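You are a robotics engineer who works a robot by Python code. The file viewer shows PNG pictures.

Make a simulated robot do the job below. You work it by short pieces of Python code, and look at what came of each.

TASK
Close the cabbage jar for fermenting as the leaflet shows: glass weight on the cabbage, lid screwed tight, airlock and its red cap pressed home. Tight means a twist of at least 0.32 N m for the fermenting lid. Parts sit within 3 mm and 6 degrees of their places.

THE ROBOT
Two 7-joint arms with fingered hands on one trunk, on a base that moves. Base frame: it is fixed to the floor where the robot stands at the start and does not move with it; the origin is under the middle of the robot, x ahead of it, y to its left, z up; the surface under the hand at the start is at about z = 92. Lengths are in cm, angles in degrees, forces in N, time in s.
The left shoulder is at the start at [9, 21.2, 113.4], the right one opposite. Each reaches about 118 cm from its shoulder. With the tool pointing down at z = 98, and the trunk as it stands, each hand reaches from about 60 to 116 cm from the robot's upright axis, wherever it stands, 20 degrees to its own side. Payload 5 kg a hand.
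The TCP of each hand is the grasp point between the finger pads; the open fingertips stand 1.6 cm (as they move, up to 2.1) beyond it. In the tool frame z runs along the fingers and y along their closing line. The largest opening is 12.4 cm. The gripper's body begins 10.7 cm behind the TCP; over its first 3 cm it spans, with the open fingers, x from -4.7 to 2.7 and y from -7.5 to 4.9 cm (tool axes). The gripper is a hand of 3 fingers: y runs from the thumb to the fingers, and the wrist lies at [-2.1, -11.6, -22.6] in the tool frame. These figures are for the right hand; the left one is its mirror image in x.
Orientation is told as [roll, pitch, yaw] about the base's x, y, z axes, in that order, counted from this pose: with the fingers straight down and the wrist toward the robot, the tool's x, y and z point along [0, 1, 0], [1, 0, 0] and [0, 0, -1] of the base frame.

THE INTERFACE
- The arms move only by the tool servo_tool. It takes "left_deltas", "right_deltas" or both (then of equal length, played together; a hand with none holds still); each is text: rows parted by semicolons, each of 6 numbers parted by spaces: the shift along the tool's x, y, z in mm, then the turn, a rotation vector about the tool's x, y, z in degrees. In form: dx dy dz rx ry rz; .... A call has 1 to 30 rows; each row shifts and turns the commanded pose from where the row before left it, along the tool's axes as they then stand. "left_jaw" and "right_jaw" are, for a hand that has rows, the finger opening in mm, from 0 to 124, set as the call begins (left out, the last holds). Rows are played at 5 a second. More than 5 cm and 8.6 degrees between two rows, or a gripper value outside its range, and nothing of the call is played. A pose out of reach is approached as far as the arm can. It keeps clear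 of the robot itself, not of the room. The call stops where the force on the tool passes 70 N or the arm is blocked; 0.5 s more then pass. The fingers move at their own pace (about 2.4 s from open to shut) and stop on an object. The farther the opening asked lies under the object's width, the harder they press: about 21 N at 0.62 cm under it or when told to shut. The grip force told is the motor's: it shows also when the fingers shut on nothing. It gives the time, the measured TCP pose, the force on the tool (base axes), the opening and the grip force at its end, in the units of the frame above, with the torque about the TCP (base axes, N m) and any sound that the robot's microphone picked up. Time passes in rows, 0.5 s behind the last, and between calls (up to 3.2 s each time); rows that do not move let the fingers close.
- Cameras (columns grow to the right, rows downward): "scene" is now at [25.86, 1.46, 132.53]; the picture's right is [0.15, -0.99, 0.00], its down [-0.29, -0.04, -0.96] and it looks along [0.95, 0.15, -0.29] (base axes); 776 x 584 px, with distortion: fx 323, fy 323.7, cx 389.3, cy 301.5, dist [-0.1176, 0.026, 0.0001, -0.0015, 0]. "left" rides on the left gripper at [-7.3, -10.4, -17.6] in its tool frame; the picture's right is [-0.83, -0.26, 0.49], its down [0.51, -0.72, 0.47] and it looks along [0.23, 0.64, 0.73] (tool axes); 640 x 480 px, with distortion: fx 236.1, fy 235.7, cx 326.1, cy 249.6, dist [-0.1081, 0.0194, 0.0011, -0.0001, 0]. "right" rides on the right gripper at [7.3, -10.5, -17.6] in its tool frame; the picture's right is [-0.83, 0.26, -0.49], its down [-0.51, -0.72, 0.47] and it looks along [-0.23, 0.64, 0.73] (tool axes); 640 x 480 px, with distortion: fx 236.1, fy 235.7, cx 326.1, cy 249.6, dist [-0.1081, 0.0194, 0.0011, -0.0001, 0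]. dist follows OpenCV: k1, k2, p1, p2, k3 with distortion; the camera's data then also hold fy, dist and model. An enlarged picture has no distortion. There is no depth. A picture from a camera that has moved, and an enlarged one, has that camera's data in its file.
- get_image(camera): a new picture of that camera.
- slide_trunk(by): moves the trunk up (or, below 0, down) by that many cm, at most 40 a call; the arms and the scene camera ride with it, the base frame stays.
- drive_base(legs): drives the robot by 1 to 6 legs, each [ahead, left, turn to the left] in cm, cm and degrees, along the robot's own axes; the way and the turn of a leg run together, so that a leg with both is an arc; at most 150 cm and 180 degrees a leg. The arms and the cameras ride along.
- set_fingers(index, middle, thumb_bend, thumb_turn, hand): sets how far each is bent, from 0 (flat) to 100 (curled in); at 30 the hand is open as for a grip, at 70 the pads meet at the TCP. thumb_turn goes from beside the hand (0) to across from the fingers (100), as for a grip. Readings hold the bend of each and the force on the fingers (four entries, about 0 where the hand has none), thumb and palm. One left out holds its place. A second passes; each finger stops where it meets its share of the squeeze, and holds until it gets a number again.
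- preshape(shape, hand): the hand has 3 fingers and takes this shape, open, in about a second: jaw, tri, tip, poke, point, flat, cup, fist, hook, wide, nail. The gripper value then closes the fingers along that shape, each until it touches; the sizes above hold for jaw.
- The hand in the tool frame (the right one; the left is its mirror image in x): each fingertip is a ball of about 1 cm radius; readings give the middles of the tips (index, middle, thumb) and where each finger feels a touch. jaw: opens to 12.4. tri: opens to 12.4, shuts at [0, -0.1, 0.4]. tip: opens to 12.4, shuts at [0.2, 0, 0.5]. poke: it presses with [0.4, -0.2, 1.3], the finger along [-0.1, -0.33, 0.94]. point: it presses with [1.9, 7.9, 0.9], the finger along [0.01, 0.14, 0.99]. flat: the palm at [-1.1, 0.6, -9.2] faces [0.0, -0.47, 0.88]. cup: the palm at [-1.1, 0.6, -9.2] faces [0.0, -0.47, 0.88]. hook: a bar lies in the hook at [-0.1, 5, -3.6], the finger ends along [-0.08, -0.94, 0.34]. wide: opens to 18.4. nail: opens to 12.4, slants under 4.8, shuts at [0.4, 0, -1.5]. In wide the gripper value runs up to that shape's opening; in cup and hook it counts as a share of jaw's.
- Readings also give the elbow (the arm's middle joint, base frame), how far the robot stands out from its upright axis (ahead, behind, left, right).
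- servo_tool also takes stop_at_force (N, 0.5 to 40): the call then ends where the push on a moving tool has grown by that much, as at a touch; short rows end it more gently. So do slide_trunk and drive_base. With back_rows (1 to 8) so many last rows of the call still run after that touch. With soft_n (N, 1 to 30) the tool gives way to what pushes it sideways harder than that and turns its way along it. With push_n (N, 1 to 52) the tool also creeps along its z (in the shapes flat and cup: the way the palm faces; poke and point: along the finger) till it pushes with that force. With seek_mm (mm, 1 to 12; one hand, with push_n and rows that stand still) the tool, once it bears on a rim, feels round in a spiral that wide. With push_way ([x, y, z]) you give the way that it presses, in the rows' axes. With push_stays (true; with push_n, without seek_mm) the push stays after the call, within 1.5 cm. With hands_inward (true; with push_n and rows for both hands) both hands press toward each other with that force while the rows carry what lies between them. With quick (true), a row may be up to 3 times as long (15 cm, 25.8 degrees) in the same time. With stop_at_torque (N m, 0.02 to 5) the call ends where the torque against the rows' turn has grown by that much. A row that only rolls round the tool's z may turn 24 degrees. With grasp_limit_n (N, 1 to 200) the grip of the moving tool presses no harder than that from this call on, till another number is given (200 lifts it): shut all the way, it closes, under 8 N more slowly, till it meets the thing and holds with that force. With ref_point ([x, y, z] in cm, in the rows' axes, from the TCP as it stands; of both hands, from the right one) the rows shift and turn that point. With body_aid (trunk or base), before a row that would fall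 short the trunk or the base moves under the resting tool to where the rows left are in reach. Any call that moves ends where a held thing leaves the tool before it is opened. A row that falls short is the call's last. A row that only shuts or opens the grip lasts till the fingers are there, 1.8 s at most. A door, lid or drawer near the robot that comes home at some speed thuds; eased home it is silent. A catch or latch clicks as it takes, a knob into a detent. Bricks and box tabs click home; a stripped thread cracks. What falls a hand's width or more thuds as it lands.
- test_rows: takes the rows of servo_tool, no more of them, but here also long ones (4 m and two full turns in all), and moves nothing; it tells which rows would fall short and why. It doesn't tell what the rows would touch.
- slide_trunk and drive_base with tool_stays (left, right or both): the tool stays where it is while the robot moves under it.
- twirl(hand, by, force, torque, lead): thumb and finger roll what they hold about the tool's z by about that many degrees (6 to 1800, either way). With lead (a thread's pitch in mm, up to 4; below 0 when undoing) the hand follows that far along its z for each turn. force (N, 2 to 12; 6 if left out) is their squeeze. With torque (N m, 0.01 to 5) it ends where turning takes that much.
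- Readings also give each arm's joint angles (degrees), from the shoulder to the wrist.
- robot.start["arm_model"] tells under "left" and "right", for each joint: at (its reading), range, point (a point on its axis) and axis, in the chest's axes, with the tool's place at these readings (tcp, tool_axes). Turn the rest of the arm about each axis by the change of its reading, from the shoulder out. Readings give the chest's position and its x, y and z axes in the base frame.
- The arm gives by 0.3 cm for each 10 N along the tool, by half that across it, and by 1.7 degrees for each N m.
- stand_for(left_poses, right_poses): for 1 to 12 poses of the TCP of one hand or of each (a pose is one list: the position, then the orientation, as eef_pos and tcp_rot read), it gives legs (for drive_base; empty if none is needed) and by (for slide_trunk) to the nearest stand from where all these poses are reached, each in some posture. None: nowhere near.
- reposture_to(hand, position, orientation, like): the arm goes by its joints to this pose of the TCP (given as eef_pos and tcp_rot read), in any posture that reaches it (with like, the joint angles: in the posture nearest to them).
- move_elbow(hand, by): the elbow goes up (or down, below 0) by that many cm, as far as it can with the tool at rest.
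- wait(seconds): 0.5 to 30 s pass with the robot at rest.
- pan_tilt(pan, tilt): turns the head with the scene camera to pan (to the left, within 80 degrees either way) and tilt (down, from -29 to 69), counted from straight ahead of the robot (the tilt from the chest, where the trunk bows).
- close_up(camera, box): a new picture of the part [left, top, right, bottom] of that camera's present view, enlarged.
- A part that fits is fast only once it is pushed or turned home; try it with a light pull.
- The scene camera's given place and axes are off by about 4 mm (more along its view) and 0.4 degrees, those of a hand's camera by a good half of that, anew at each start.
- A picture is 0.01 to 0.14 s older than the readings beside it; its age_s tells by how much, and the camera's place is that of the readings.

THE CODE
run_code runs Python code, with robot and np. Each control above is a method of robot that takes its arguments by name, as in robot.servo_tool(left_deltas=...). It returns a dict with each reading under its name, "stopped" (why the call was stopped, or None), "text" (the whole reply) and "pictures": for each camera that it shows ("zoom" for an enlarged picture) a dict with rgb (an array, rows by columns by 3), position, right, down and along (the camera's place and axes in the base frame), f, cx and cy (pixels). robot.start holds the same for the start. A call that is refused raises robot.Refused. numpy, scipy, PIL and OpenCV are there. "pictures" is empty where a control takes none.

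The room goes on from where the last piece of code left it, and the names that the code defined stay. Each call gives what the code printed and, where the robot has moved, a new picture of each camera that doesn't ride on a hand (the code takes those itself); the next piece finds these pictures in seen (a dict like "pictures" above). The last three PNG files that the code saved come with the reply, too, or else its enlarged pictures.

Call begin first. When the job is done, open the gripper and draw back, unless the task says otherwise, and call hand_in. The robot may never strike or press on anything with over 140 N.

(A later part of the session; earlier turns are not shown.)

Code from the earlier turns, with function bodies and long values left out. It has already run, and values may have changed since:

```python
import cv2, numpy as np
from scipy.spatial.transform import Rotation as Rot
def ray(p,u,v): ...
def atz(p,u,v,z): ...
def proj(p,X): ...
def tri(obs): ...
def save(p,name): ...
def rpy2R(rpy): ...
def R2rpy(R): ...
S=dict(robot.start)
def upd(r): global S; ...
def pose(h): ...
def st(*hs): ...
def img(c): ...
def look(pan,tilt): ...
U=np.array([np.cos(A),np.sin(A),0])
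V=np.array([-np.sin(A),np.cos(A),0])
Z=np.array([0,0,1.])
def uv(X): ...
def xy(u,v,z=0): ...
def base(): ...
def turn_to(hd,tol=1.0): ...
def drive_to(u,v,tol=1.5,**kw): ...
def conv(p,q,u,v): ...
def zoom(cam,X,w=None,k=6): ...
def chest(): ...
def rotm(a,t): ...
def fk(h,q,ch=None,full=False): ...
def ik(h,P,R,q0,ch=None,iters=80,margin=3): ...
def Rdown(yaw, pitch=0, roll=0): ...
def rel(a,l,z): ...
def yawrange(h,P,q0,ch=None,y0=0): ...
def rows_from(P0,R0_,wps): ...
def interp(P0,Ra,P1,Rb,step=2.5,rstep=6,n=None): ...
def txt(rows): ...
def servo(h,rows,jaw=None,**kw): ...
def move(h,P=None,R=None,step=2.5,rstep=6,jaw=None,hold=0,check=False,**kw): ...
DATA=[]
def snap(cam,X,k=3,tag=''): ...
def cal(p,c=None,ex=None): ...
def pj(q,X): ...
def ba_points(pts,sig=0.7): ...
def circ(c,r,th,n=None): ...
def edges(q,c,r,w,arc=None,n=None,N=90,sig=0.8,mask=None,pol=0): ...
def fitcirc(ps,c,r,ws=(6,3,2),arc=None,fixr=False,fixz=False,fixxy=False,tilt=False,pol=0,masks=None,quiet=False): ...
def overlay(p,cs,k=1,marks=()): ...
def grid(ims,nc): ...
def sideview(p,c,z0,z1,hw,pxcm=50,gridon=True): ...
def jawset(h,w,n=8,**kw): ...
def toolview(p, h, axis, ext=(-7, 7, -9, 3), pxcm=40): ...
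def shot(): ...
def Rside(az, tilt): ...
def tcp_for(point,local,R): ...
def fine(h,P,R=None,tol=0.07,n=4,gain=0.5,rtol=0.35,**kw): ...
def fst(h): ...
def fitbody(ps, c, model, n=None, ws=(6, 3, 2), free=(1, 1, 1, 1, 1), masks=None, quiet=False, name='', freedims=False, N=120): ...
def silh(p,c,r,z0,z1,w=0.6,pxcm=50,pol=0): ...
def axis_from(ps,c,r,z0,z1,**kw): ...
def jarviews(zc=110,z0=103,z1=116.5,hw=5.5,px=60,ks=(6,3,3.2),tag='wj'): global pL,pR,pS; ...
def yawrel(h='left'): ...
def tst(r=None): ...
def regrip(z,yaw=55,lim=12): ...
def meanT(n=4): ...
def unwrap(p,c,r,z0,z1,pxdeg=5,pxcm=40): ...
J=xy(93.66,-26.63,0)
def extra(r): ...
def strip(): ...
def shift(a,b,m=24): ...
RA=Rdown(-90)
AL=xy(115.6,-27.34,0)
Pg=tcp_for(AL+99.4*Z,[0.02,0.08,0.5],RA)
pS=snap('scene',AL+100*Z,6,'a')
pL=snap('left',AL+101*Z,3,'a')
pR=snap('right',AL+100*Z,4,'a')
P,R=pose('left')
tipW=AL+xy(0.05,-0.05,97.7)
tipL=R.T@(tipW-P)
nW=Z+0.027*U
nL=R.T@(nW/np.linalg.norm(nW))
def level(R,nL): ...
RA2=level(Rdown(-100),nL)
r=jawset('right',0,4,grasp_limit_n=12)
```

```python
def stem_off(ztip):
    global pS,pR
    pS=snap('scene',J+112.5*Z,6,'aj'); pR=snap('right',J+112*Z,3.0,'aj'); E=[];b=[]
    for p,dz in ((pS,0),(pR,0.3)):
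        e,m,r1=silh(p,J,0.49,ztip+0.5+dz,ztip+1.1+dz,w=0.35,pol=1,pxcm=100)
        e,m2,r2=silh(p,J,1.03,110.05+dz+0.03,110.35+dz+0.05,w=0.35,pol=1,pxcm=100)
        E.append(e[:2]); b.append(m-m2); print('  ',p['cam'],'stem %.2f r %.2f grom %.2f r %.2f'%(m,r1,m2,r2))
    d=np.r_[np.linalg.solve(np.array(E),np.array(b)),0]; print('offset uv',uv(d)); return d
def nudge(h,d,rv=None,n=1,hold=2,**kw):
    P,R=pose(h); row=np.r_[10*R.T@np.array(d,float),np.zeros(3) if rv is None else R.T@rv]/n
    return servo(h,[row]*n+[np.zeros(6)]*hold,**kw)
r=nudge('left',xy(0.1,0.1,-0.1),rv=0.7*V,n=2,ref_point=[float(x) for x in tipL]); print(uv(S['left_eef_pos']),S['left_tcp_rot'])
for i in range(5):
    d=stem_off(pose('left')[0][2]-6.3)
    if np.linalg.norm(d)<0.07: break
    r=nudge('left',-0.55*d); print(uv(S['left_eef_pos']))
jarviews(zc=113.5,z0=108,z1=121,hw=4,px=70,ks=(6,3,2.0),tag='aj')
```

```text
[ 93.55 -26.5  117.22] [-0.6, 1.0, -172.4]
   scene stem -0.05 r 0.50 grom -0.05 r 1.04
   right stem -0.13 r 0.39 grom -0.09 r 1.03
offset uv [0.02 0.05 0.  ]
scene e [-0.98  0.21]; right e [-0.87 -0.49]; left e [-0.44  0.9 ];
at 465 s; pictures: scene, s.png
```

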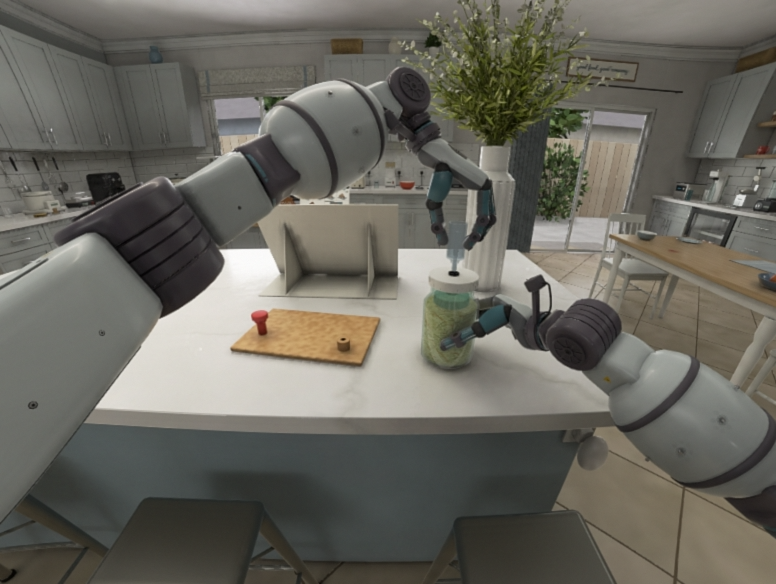

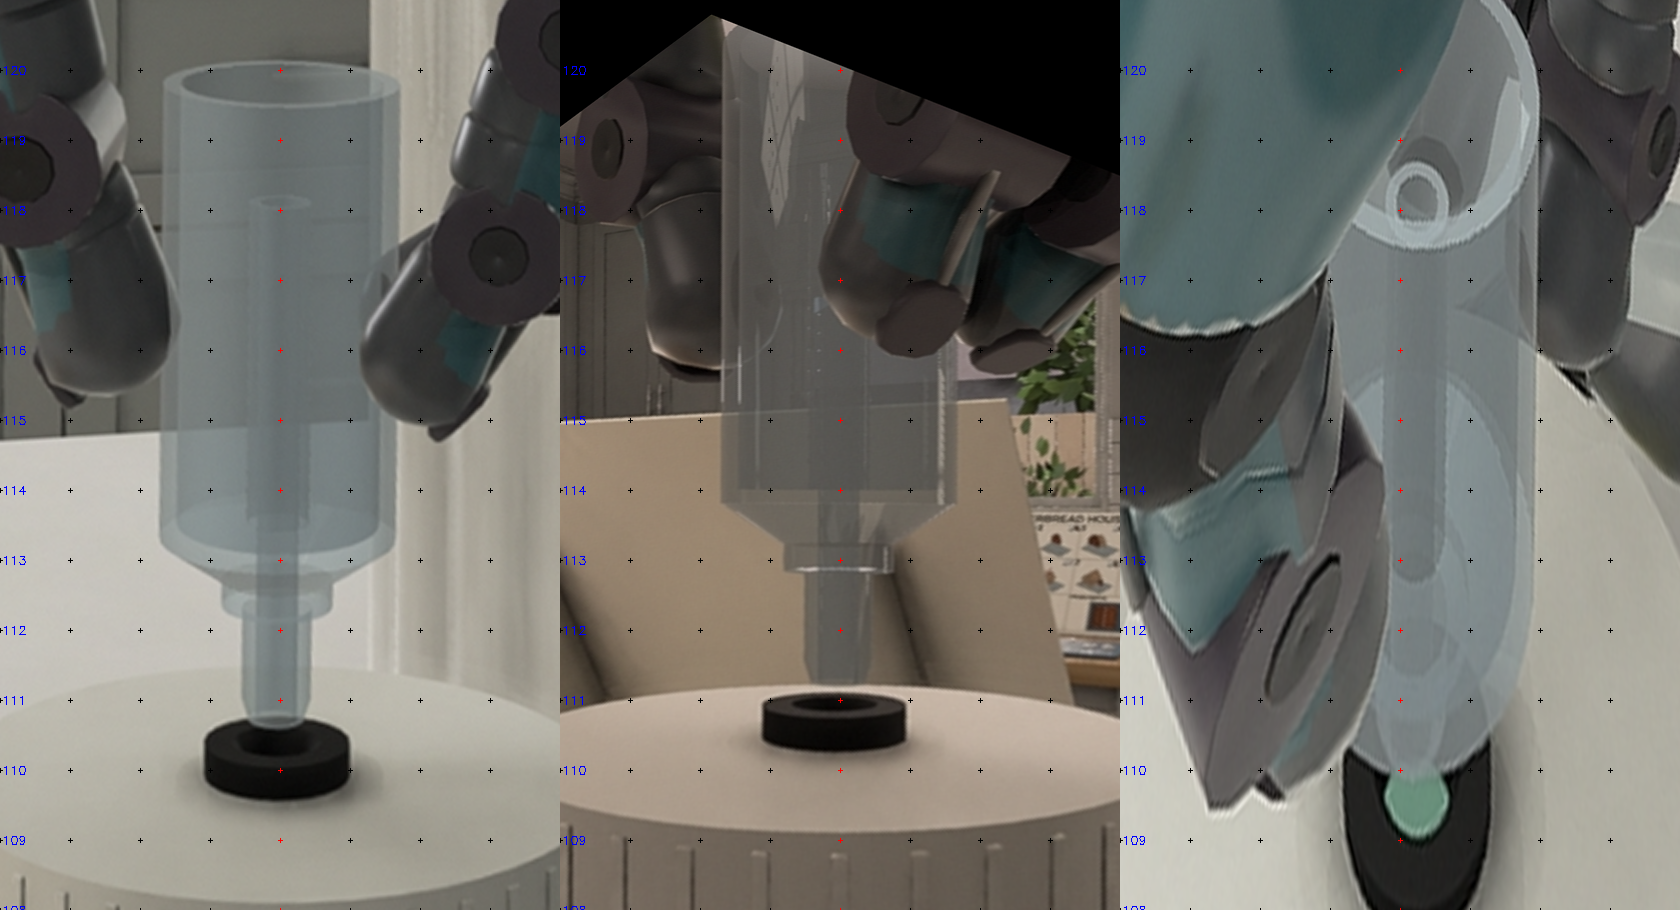

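```python
r=nudge('left',-2.1*Z,n=21,hold=0,stop_at_force=5); print(r['stopped'],extra(r)); print(uv(S['left_eef_pos']),uv(S['left_wrist_force'])); fst('left')
jarviews(zc=113,z0=108,z1=121,hw=4,px=70,ks=(6,3,2.0),tag='aj')
```

```text
None ['heard: snap']
[ 93.52 -26.35 115.33] [-0.41  0.03  4.2 ]
left [[-1.36, 1.92, 0.55], [1.19, 2.04, 0.4], [0.03, -2.49, 0.28]] [64.0, 63.0, 60.0, 100.0] ff [4.8, 5.6, 0.0, 0.1, 9.2, 0.1] touch [[-0.95, 1.17, 0.52], [0.82, 1.34, 0.4], [0.01, -1.71, 0.32]] g 9.9 w 2.47
scene e [-0.98  0.21]; right e [-0.87 -0.49]; left e [-0.45  0.89];
at 469 s; pictures: scene, s.png
```

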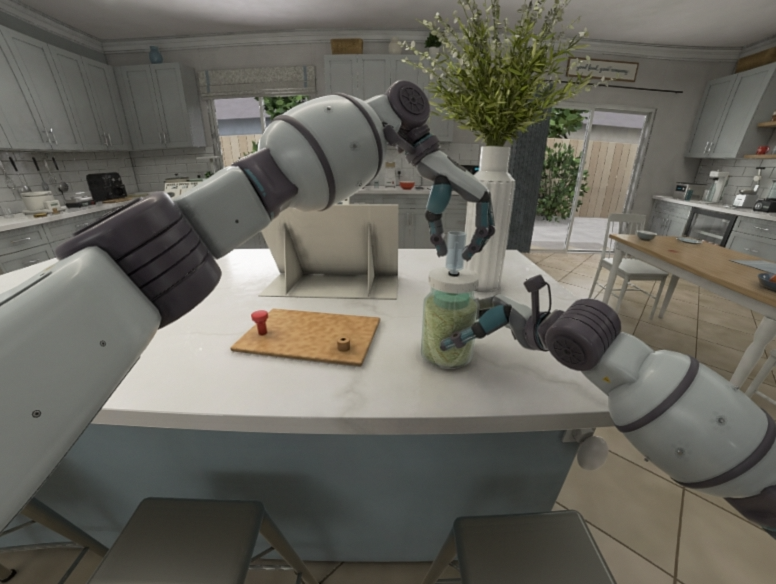

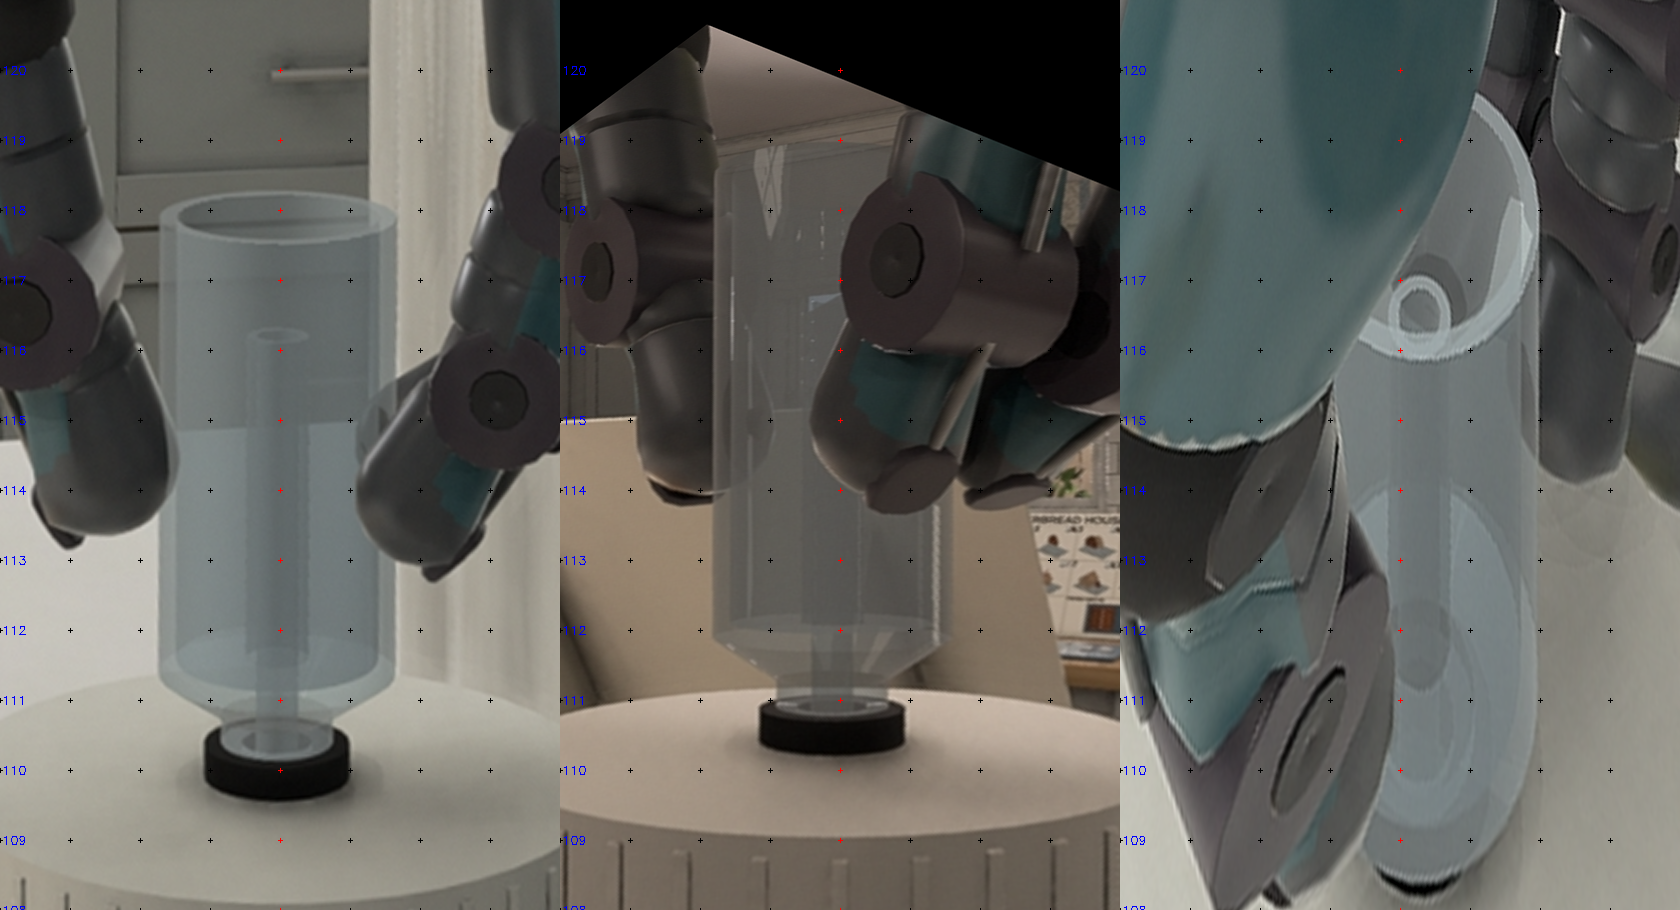

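```python
def fz(): 
    r=upd(robot.wait(seconds=1)); print('z %.2f'%S['left_eef_pos'][2],'meanF',uv(S['left_mean force']),'tips z',[t[2] for t in S['left_fingertips']],extra(r))
r=servo('left',[np.zeros(6)]*10,push_n=9); print(r['stopped'],extra(r),S['left_eef_pos'][2],S['left_mean force']); fz()
for i in range(10):
    r=nudge('left',0.06*Z,hold=1); fz()
    if S['left_mean force'][2]<-1.8: break
pS=snap('scene',J+113*Z,6,'aj'); a=sideview(pS,J,108,121,4,70)
r=servo('left',[np.zeros(6)]*12,push_n=8); print(r['stopped'],extra(r),S['left_eef_pos'][2],S['left_mean force']); fz()
pS=snap('scene',J+113*Z,6,'aj'); save(np.hstack([a,sideview(pS,J,108,121,4,70)]),'s.png')
```

```text
None [] 115.24 [-0.63, 0.11, 8.01]
z 115.23 meanF [0.23 2.84 8.25] tips z [0.55, 0.44, 0.42] []
z 115.24 meanF [0.81 3.75 6.99] tips z [0.55, 0.44, 0.39] []
z 115.25 meanF [0.41 2.38 5.17] tips z [0.55, 0.44, 0.39] []
z 115.25 meanF [0.53 2.23 5.61] tips z [0.55, 0.44, 0.39] []
z 115.26 meanF [0.69 2.48 3.81] tips z [0.55, 0.44, 0.39] []
z 115.28 meanF [0.56 2.46 2.31] tips z [0.55, 0.44, 0.46] []
z 115.28 meanF [0.68 2.67 2.22] tips z [0.55, 0.44, 0.46] []
z 115.28 meanF [0.27 2.74 2.17] tips z [0.55, 0.44, 0.46] []
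z 115.29 meanF [0.85 3.01 0.3 ] tips z [0.55, 0.44, 0.46] []
z 115.29 meanF [0.58 3.07 0.47] tips z [0.48, 0.4, 0.38] []
z 115.30 meanF [0.93 3.2  0.45] tips z [0.48, 0.4, 0.38] []
None [] 115.14 [-0.35, 1.89, 7.22]
z 115.14 meanF [0.43 1.76 7.73] tips z [0.48, 0.4, 0.38] []
at 491 s; pictures: scene, s.png
```

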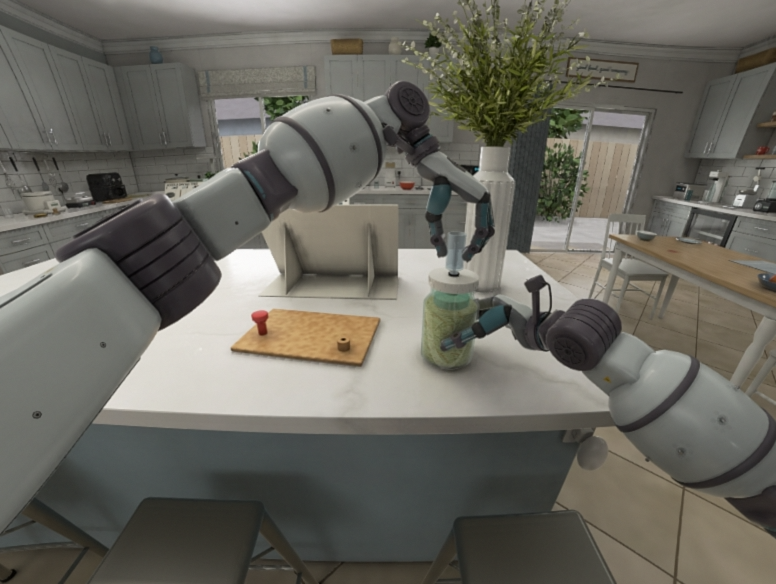

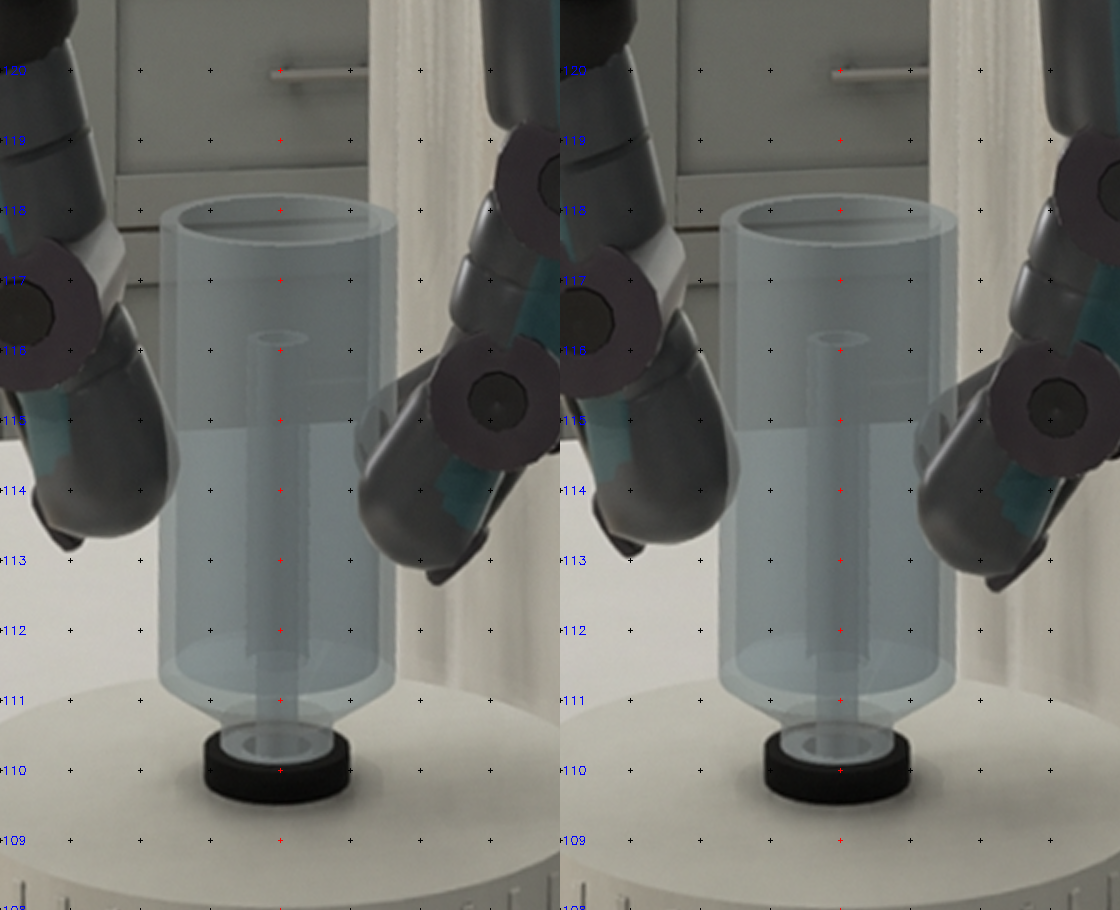

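```python
r=nudge('left',0.5*Z,n=4,hold=1); fz()
for i in range(10):
    if S['left_mean force'][2]<-1.8: break
    r=nudge('left',0.08*Z,hold=1); print(extra(r),end=' '); fz()
pS=snap('scene',J+113*Z,6,'aj'); a=sideview(pS,J,108,121,4,70)
r=servo('left',[np.zeros(6)]*10,push_n=5); print(r['stopped'],extra(r),S['left_eef_pos'][2],S['left_mean force'])
r=jawset('left',6.0,8); fst('left'); print(extra(r))
r=move('left',J+127*Z,Rdown(-100),step=1.2,hold=2)
pS=snap('scene',J+113*Z,6,'aj'); pR=snap('right',J+114*Z,2,'aj'); save(np.hstack([a,sideview(pS,J,108,121,4,70),sideview(pR,J,108,121,4,70)]),'s.png')
```

```text
z 115.21 meanF [ 0.41  2.88 -0.86] tips z [0.48, 0.4, 0.38] []
[] z 115.22 meanF [ 0.88  2.9  -1.76] tips z [0.48, 0.53, 0.38] []
[] z 115.24 meanF [ 0.23  2.99 -3.28] tips z [0.49, 0.53, 0.43] []
None [] 115.14 [-0.11, 2.59, 4.23]
left [[-1.33, 3.94, 0.46], [1.18, 3.95, 0.46], [-0.02, -4.12, 0.4]] [51.0, 51.0, 51.0, 100.0] ff [0.1, 0.0, 0.0, 0.0, 0.0, 0.0] touch [[-0.88, 1.3, 0.5], [0.85, 1.42, 0.41], [-0.03, -1.68, 0.4]] g 0.0 w 5.9
[]
left at uv [ 93.8  -26.79 126.84] err [ 0.14 -0.16 -0.16] roterr 0.5 F [ 0.67 -0.21  0.2 ] []
at 505 s; pictures: scene, s.png
```

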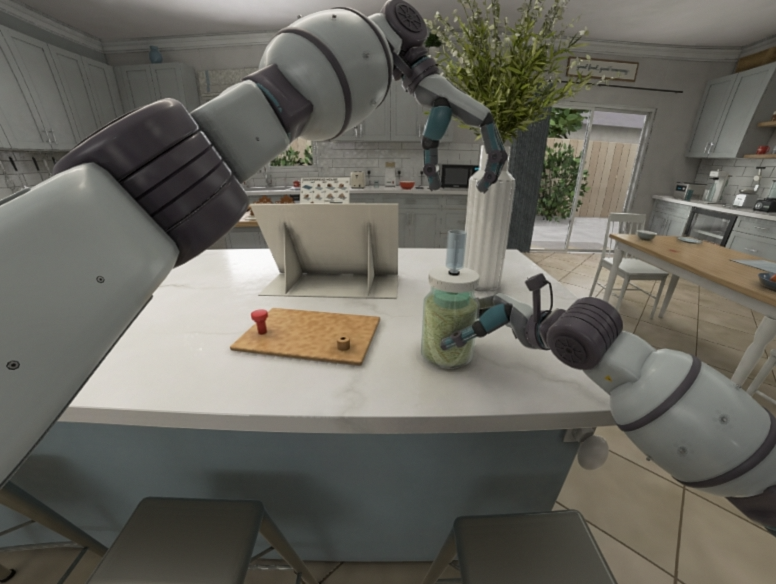

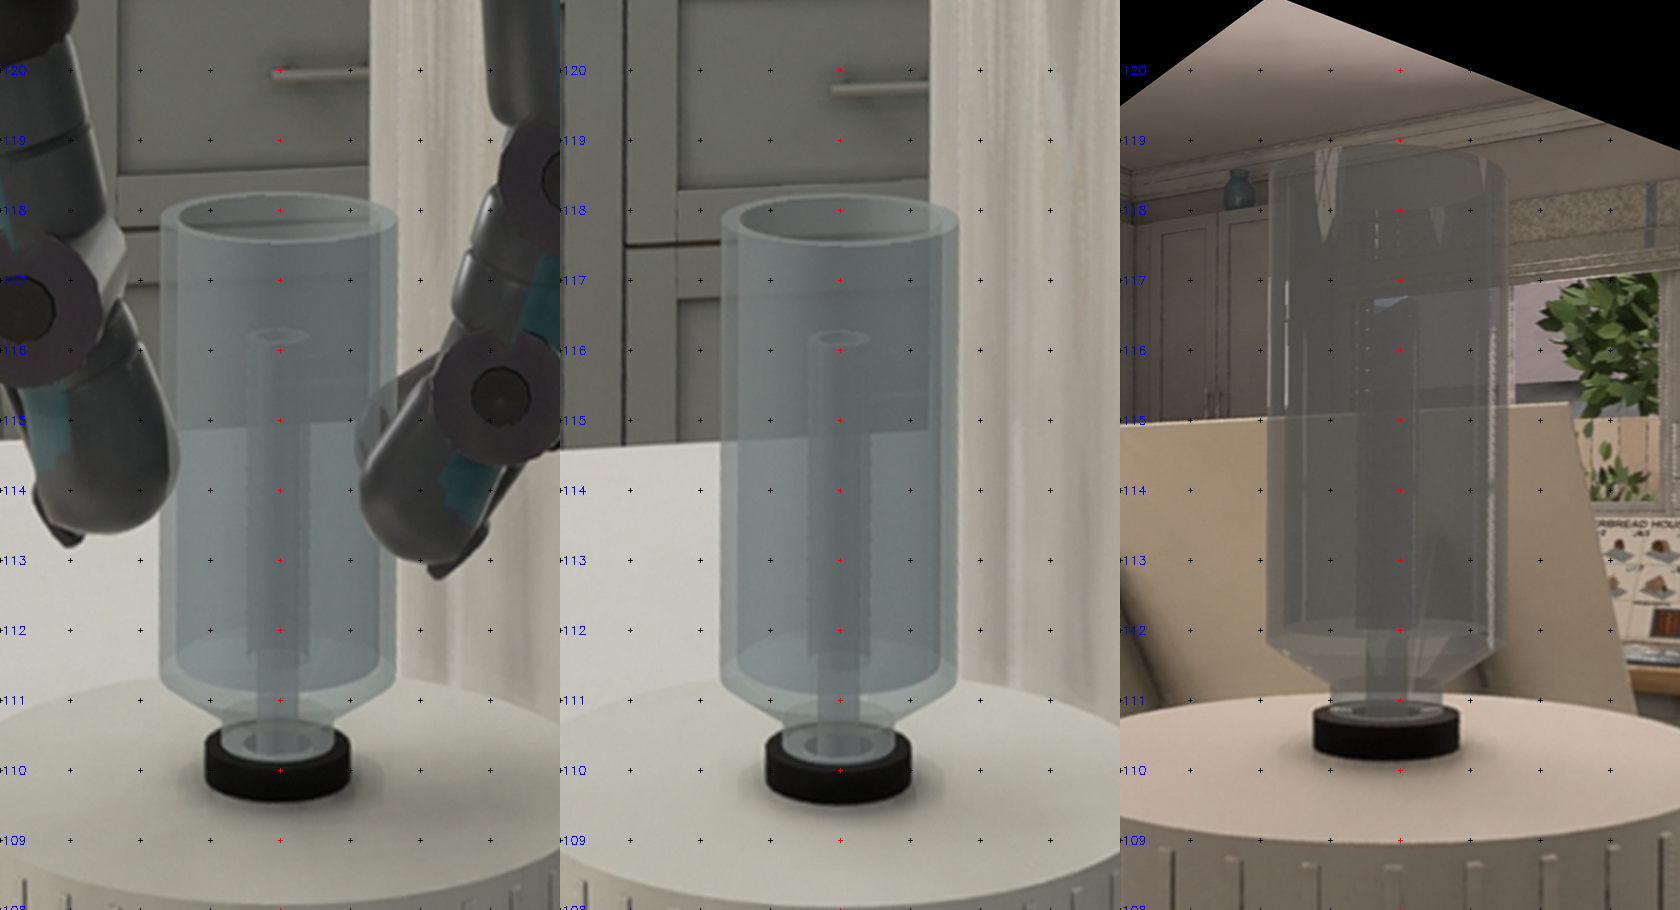

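```python
r=jawset('right',13.0,6); fst('right')
CP=xy(135.36,-33.39,0); RC=Rdown(-80)
r=move('left',xy(112,-28,126),Rdown(-90),step=2.5)
r=move('left',CP+106*Z,RC,check=True)
r=move('left',CP+106*Z,RC,step=2,hold=2); st('left')
pS=snap('scene',CP+96*Z,6,'c'); pL=snap('left',CP+97*Z,3.5,'c')
CP=axis_from([pS,pL,DATA[3],DATA[4],DATA[5],DATA[11],DATA[12]],CP,1.87,97.2,97.8,w=0.3)
save(np.hstack([sideview(p,CP,92,102,4,70) for p in (pS,pL)]),'s.png')
```

```text
right [[0.82, 7.37, 0.29], [-1.63, 7.39, 0.33], [-0.06, -7.5, 0.11]] [28.0, 29.0, 36.0, 97.0] ff [0.1, 0.1, 0.0, 0.0, 0.0, 0.0] touch [[0.79, 5.14, 0.62], [-1.49, 4.95, 0.58], [0.08, -5.64, 0.35]] g 0.1 w 12.81
left at uv [112.11 -27.95 125.98] err [ 0.11  0.05 -0.02] roterr 0.5 F [ 0.23 -0.6  -0.2 ] []
test: every row is in reach
left fingertips at the last pose, as now bent (base frame): [[135.0, 8.3, 105.5], [136.0, 6.0, 105.5], [142.6, 10.9, 105.5]]
left at uv [135.07 -33.4  106.11] err [-0.29 -0.01  0.11] roterr 0.6 F [-0.13  0.57 -0.4 ] []
t 513.4 stopped: None base [84.34, 86.12, -72.7] out [96.0, 28.9, 57.0, 65.4] trunk [-32.7, 23.6]
  left pos [138.85, 9.01, 106.11] rot [0.0, -0.5, -152.0] F [-0.3, 0.5, -0.4] T [0.0, 0.0, -0.02] w 5.9 g 0.1
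    q [123.6, 38.1, -66.2, 55.1, 109.2, -91.0, -58.7] elb [144.77, 54.17, 115.06] ff [0.0, 0.1, 0.1, 0.0, 0.1, 0.1]
   scene e [-0.91 -0.42] off -0.02 r 1.87
   left e [-0.72  0.7 ] off 0.09 r 1.89
   left e [-0.99 -0.11] off -0.07 r 1.87
   left e [-0.59 -0.81] off -0.18 r 1.88
   left e [-0. -1.] off -0.09 r 1.85
   right e [-0.6 -0.8] off -0.03 r 1.86
   right e [-0.38 -0.92] off -0.21 r 1.85
axis [135.38 -33.26   0.  ] res [ 0.05  0.01 -0.03 -0.06  0.05  0.08 -0.08]
at 513 s; pictures: scene, s.png
```

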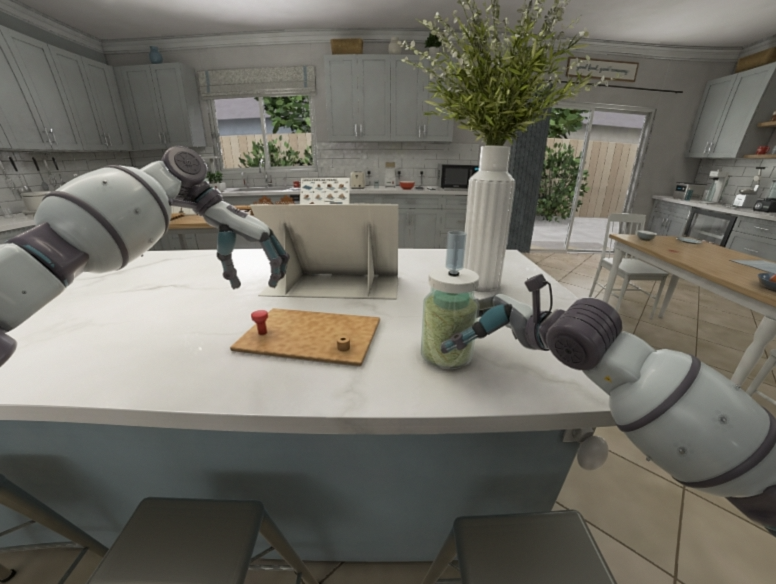

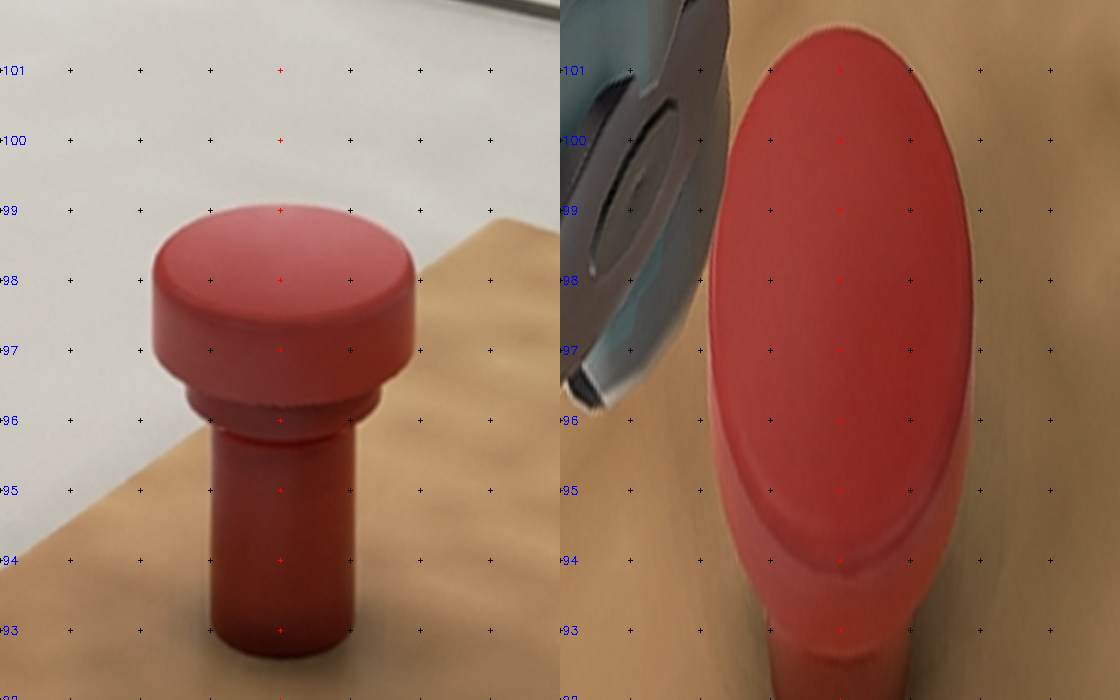

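```python
Pg=tcp_for(CP+98.05*Z,[0.03,-0.05,0],RC)
r=move('left',Pg+2.5*Z,RC,step=1.2,hold=2); fine('left',Pg+2.5*Z,RC,tol=0.12,n=2)
r=move('left',Pg,RC,step=0.4,hold=2,stop_at_force=3); fine('left',Pg,RC,tol=0.1,n=3)
r=jawset('left',4.4,6); fst('left')
pS=snap('scene',CP+97*Z,6,'c'); pL=snap('left',CP+97*Z,3.5,'c')
save(np.hstack([sideview(p,CP,92,102,5,70) for p in (pS,pL)]),'s.png')
P,R=pose('left'); print(R.T@(CP+97.6*Z-P))
```

```text
left at uv [135.38 -33.44 100.38] err [ 0.05 -0.2  -0.17] roterr 0.1 F [-0.29  0.41  0.1 ] []
left fine(1) [135.4  -33.28 100.54] err [ 0.07 -0.04 -0.01] roterr 0.1 F [-0.13  0.25  0.1 ]
left at uv [135.53 -33.22  97.9 ] err [ 0.2   0.01 -0.15] roterr 0.1 F [0.32 0.   1.2 ] []
left fine(2) [135.23 -33.29  97.99] err [-0.09 -0.05 -0.06] roterr 0.1 F [-0.99  0.84 -0.3 ]
left [[-1.23, 3.07, 0.47], [1.17, 3.22, 0.43], [0.04, -3.32, 0.31]] [56.0, 56.0, 55.0, 100.0] ff [0.1, 0.0, 0.0, 0.0, 0.0, 0.0] touch [[-0.88, 1.3, 0.5], [0.85, 1.42, 0.41], [-0.03, -1.68, 0.4]] g 0.1 w 4.5
[-0.   -0.16  0.4 ]
at 522 s; pictures: scene, s.png
```

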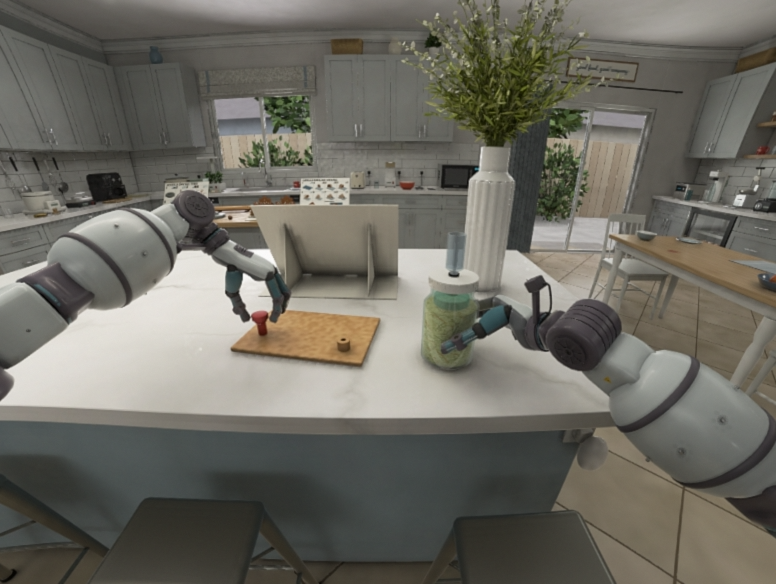

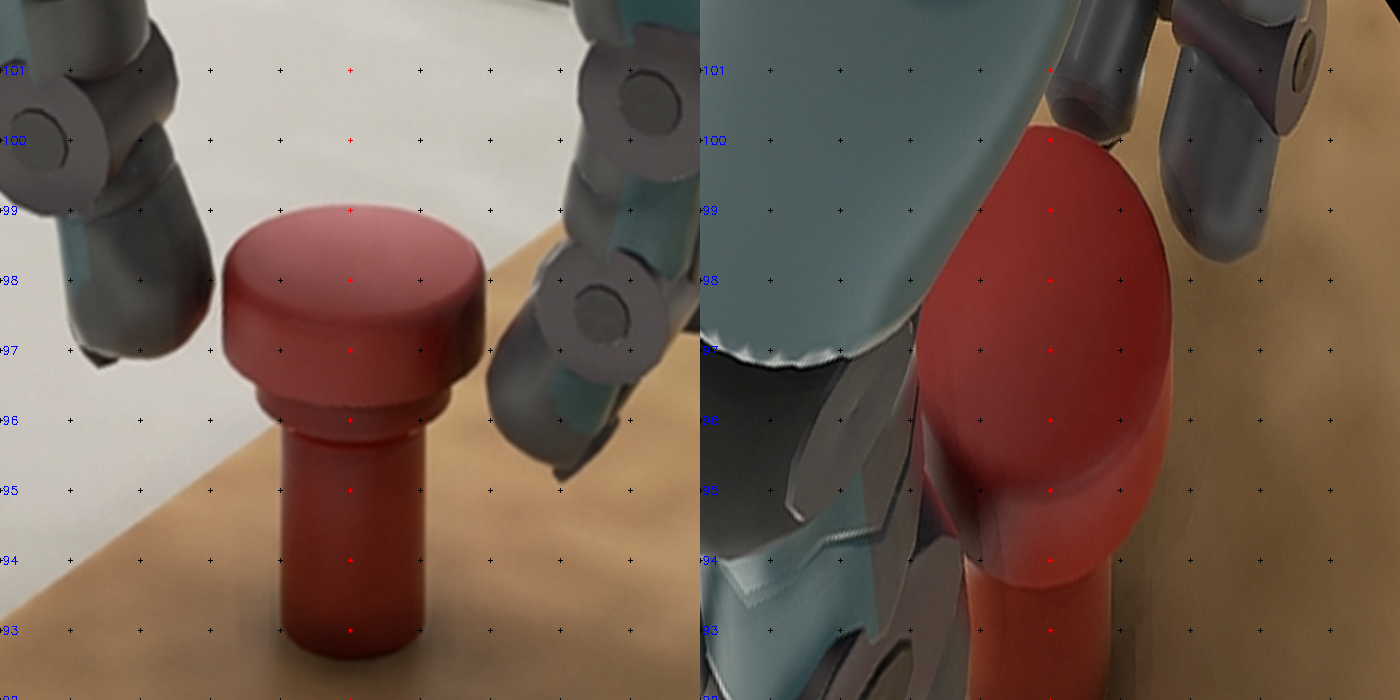

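```python
r=servo('left',[[0,-1.0,-0.4,0,0,0],[0]*6,[0]*6]); P,R=pose('left'); print(R.T@(CP+97.6*Z-P))
r=jawset('left',0,10,grasp_limit_n=4); fst('left'); print(uv(S['left_mean force']),extra(r))
r=jawset('left',0,6,grasp_limit_n=8); fst('left'); print(uv(S['left_mean force']),extra(r))
r=nudge('left',3*Z,n=8,hold=3); fst('left'); print(uv(S['left_eef_pos']),extra(r))
pS=snap('scene',CP+99*Z,6,'c'); pL=snap('left',CP+99*Z,3.2,'c'); pR=snap('right',CP+99*Z,6,'c')
save(np.hstack([sideview(p,CP,94,104,4,70) for p in (pS,pR,pL)]),'s.png')
```

```text
[-0.05 -0.13  0.45]
left [[-1.14, 2.35, 0.55], [1.19, 2.45, 0.46], [-0.03, -2.76, 0.37]] [61.0, 60.0, 59.0, 100.0] ff [2.2, 1.2, 0.1, 0.0, 3.2, 0.1] touch [[-0.92, 1.65, 0.47], [0.95, 1.74, 0.51], [-0.05, -1.92, 0.41]] g 4.2 w 3.12
[-0.19 -0.09  0.36] []
left [[-1.33, 2.32, 0.44], [1.27, 2.31, 0.55], [0.0, -2.7, 0.25]] [61.0, 61.0, 60.0, 100.0] ff [3.9, 3.4, 0.0, 0.0, 7.7, 0.0] touch [[-0.95, 1.6, 0.51], [0.95, 1.76, 0.56], [0.0, -1.8, 0.41]] g 8.1 w 2.88
[-0.12 -0.25  0.54] []
left [[-1.33, 2.32, 0.44], [1.27, 2.31, 0.55], [0.0, -2.7, 0.25]] [61.0, 61.0, 60.0, 100.0] ff [4.0, 3.3, 0.0, 0.0, 7.7, 0.0] touch [[-0.97, 1.6, 0.44], [0.92, 1.73, 0.51], [0.0, -1.75, 0.41]] g 8.1 w 2.88
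[135.3  -33.38 101.07] []
at 530 s; pictures: scene, s.png
```

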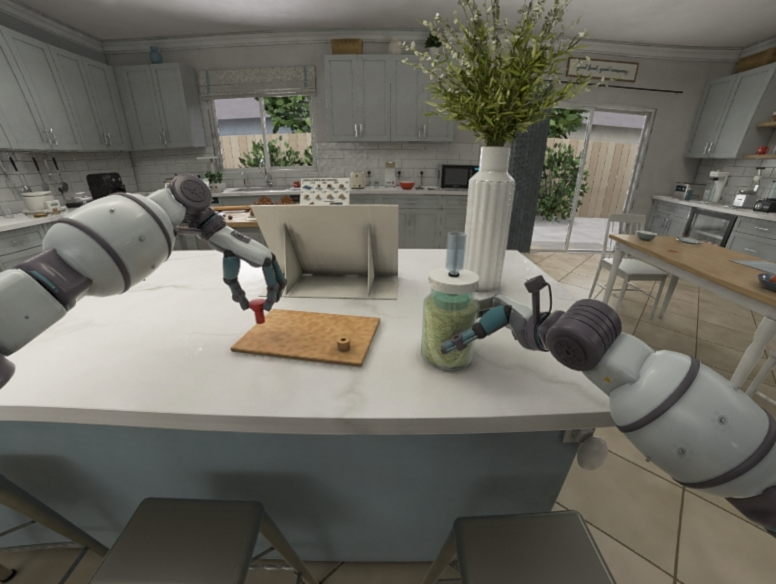

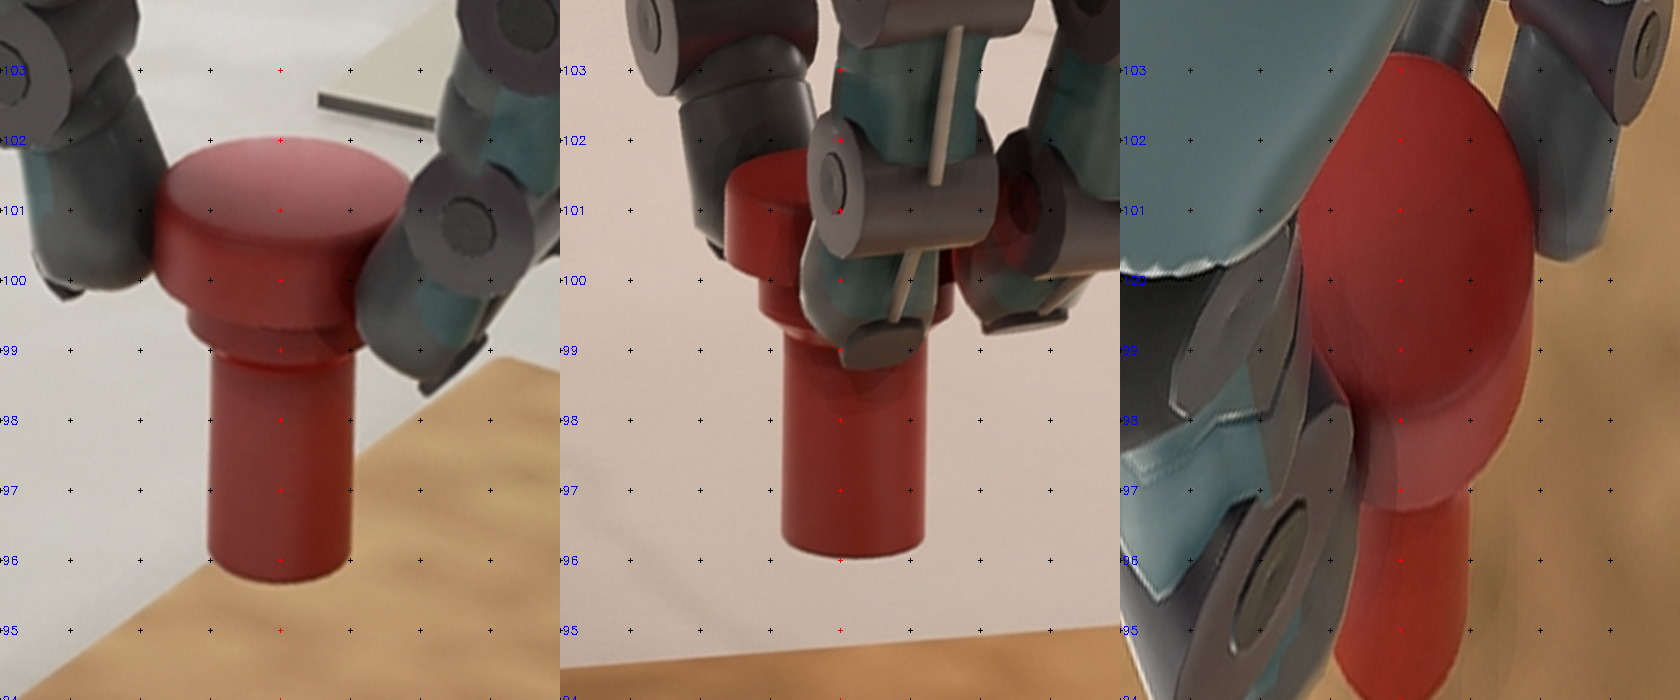

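```python
P,R=pose('left')
tipL=R.T@(CP+xy(0,-0.03,96.17)-P); nW=Z+xy(-0.024,0.003); nL=R.T@(nW/np.linalg.norm(nW)); print(tipL,nL)
RC2=level(Rdown(-95),nL)
r=move('left',np.r_[P[:2],112],R,step=2)
r=move('left',xy(112,-28,125),RC2,step=2)
J=xy(93.68,-26.55,0)
r=move('left',tcp_for(J+120.2*Z,tipL,RC2),RC2,step=1.5,hold=2)
r=move('left',tcp_for(J+118.6*Z,tipL,RC2),RC2,step=0.4,hold=2,stop_at_force=3); fst('left')
r=jawset('right',0,10,grasp_limit_n=6); r=jawset('right',0,4,grasp_limit_n=10); fst('right')
jarviews(zc=118,z0=112,z1=125,hw=4,px=70,ks=(6,3,2.0),tag='cj')
```

```text
[-0.09 -0.09  4.9 ] [-0.01  0.02 -1.  ]
left at uv [135.36 -33.3  112.18] err [0.06 0.09 0.18] roterr 0.1 F [-0.79 -0.17  0.3 ] []
left at uv [111.98 -28.11 124.88] err [-0.02 -0.11 -0.12] roterr 0.5 F [ 0.06  0.19 -1.  ] []
left at uv [ 93.77 -26.71 125.09] err [ 0.08 -0.05 -0.01] roterr 0.3 F [-0.09 -0.29  0.3 ] []
left at uv [ 93.66 -26.71 123.55] err [-0.03 -0.04  0.05] roterr 0.5 F [-0.72 -0.61 -0.3 ] []
left [[-1.32, 2.27, 0.47], [1.33, 2.28, 0.53], [0.0, -2.7, 0.25]] [61.0, 61.0, 59.0, 100.0] ff [4.4, 3.3, 0.0, 0.0, 8.2, 0.0] touch [[-1.03, 1.61, 0.46], [0.92, 1.52, 0.47], [0.02, -1.87, 0.31]] g 7.9 w 2.94
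right [[0.91, 5.97, 0.44], [-1.57, 5.81, 0.51], [0.04, -6.45, 0.36]] [38.0, 39.0, 34.0, 98.0] ff [5.6, 3.0, 0.1, 0.1, 8.4, 0.1] touch [[0.86, 5.19, 0.6], [-1.52, 5.12, 0.56], [0.18, -5.51, -0.51]] g 9.9 w 10.58
scene e [-0.98  0.21]; right e [-0.88 -0.48]; left e [-0.47  0.88];
at 543 s; pictures: scene, s.png
```

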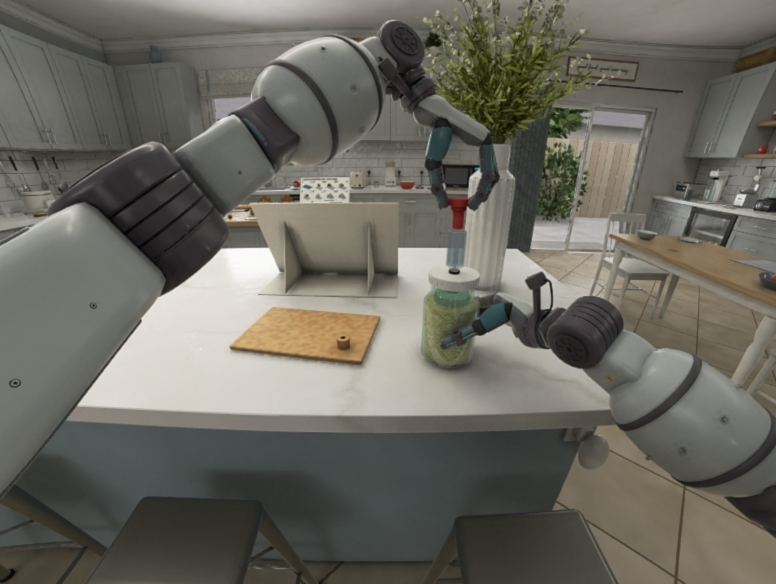

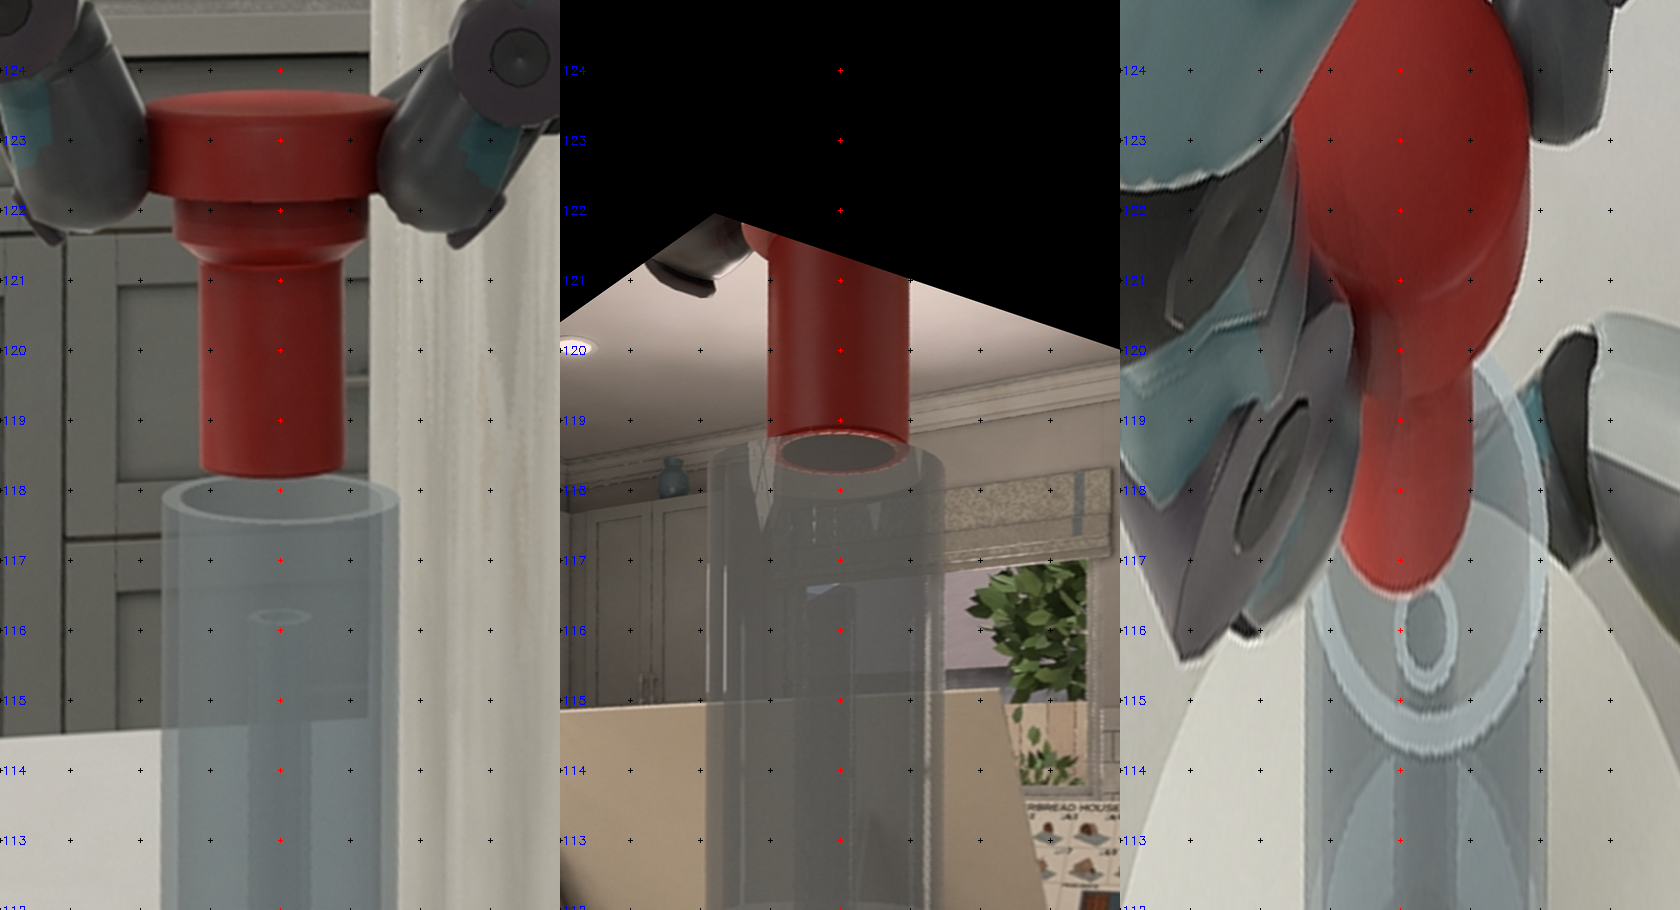

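```python
r=nudge('left',xy(-0.03,0.33,0),n=3); print(uv(S['left_eef_pos']))
jarviews(zc=118,z0=112,z1=125,hw=4,px=70,ks=(6,3,2.0),tag='cj')
```

```text
[ 93.61 -26.29 123.41]
scene e [-0.98  0.21]; right e [-0.88 -0.48]; left e [-0.5   0.87];
at 544 s; pictures: scene, s.png
```

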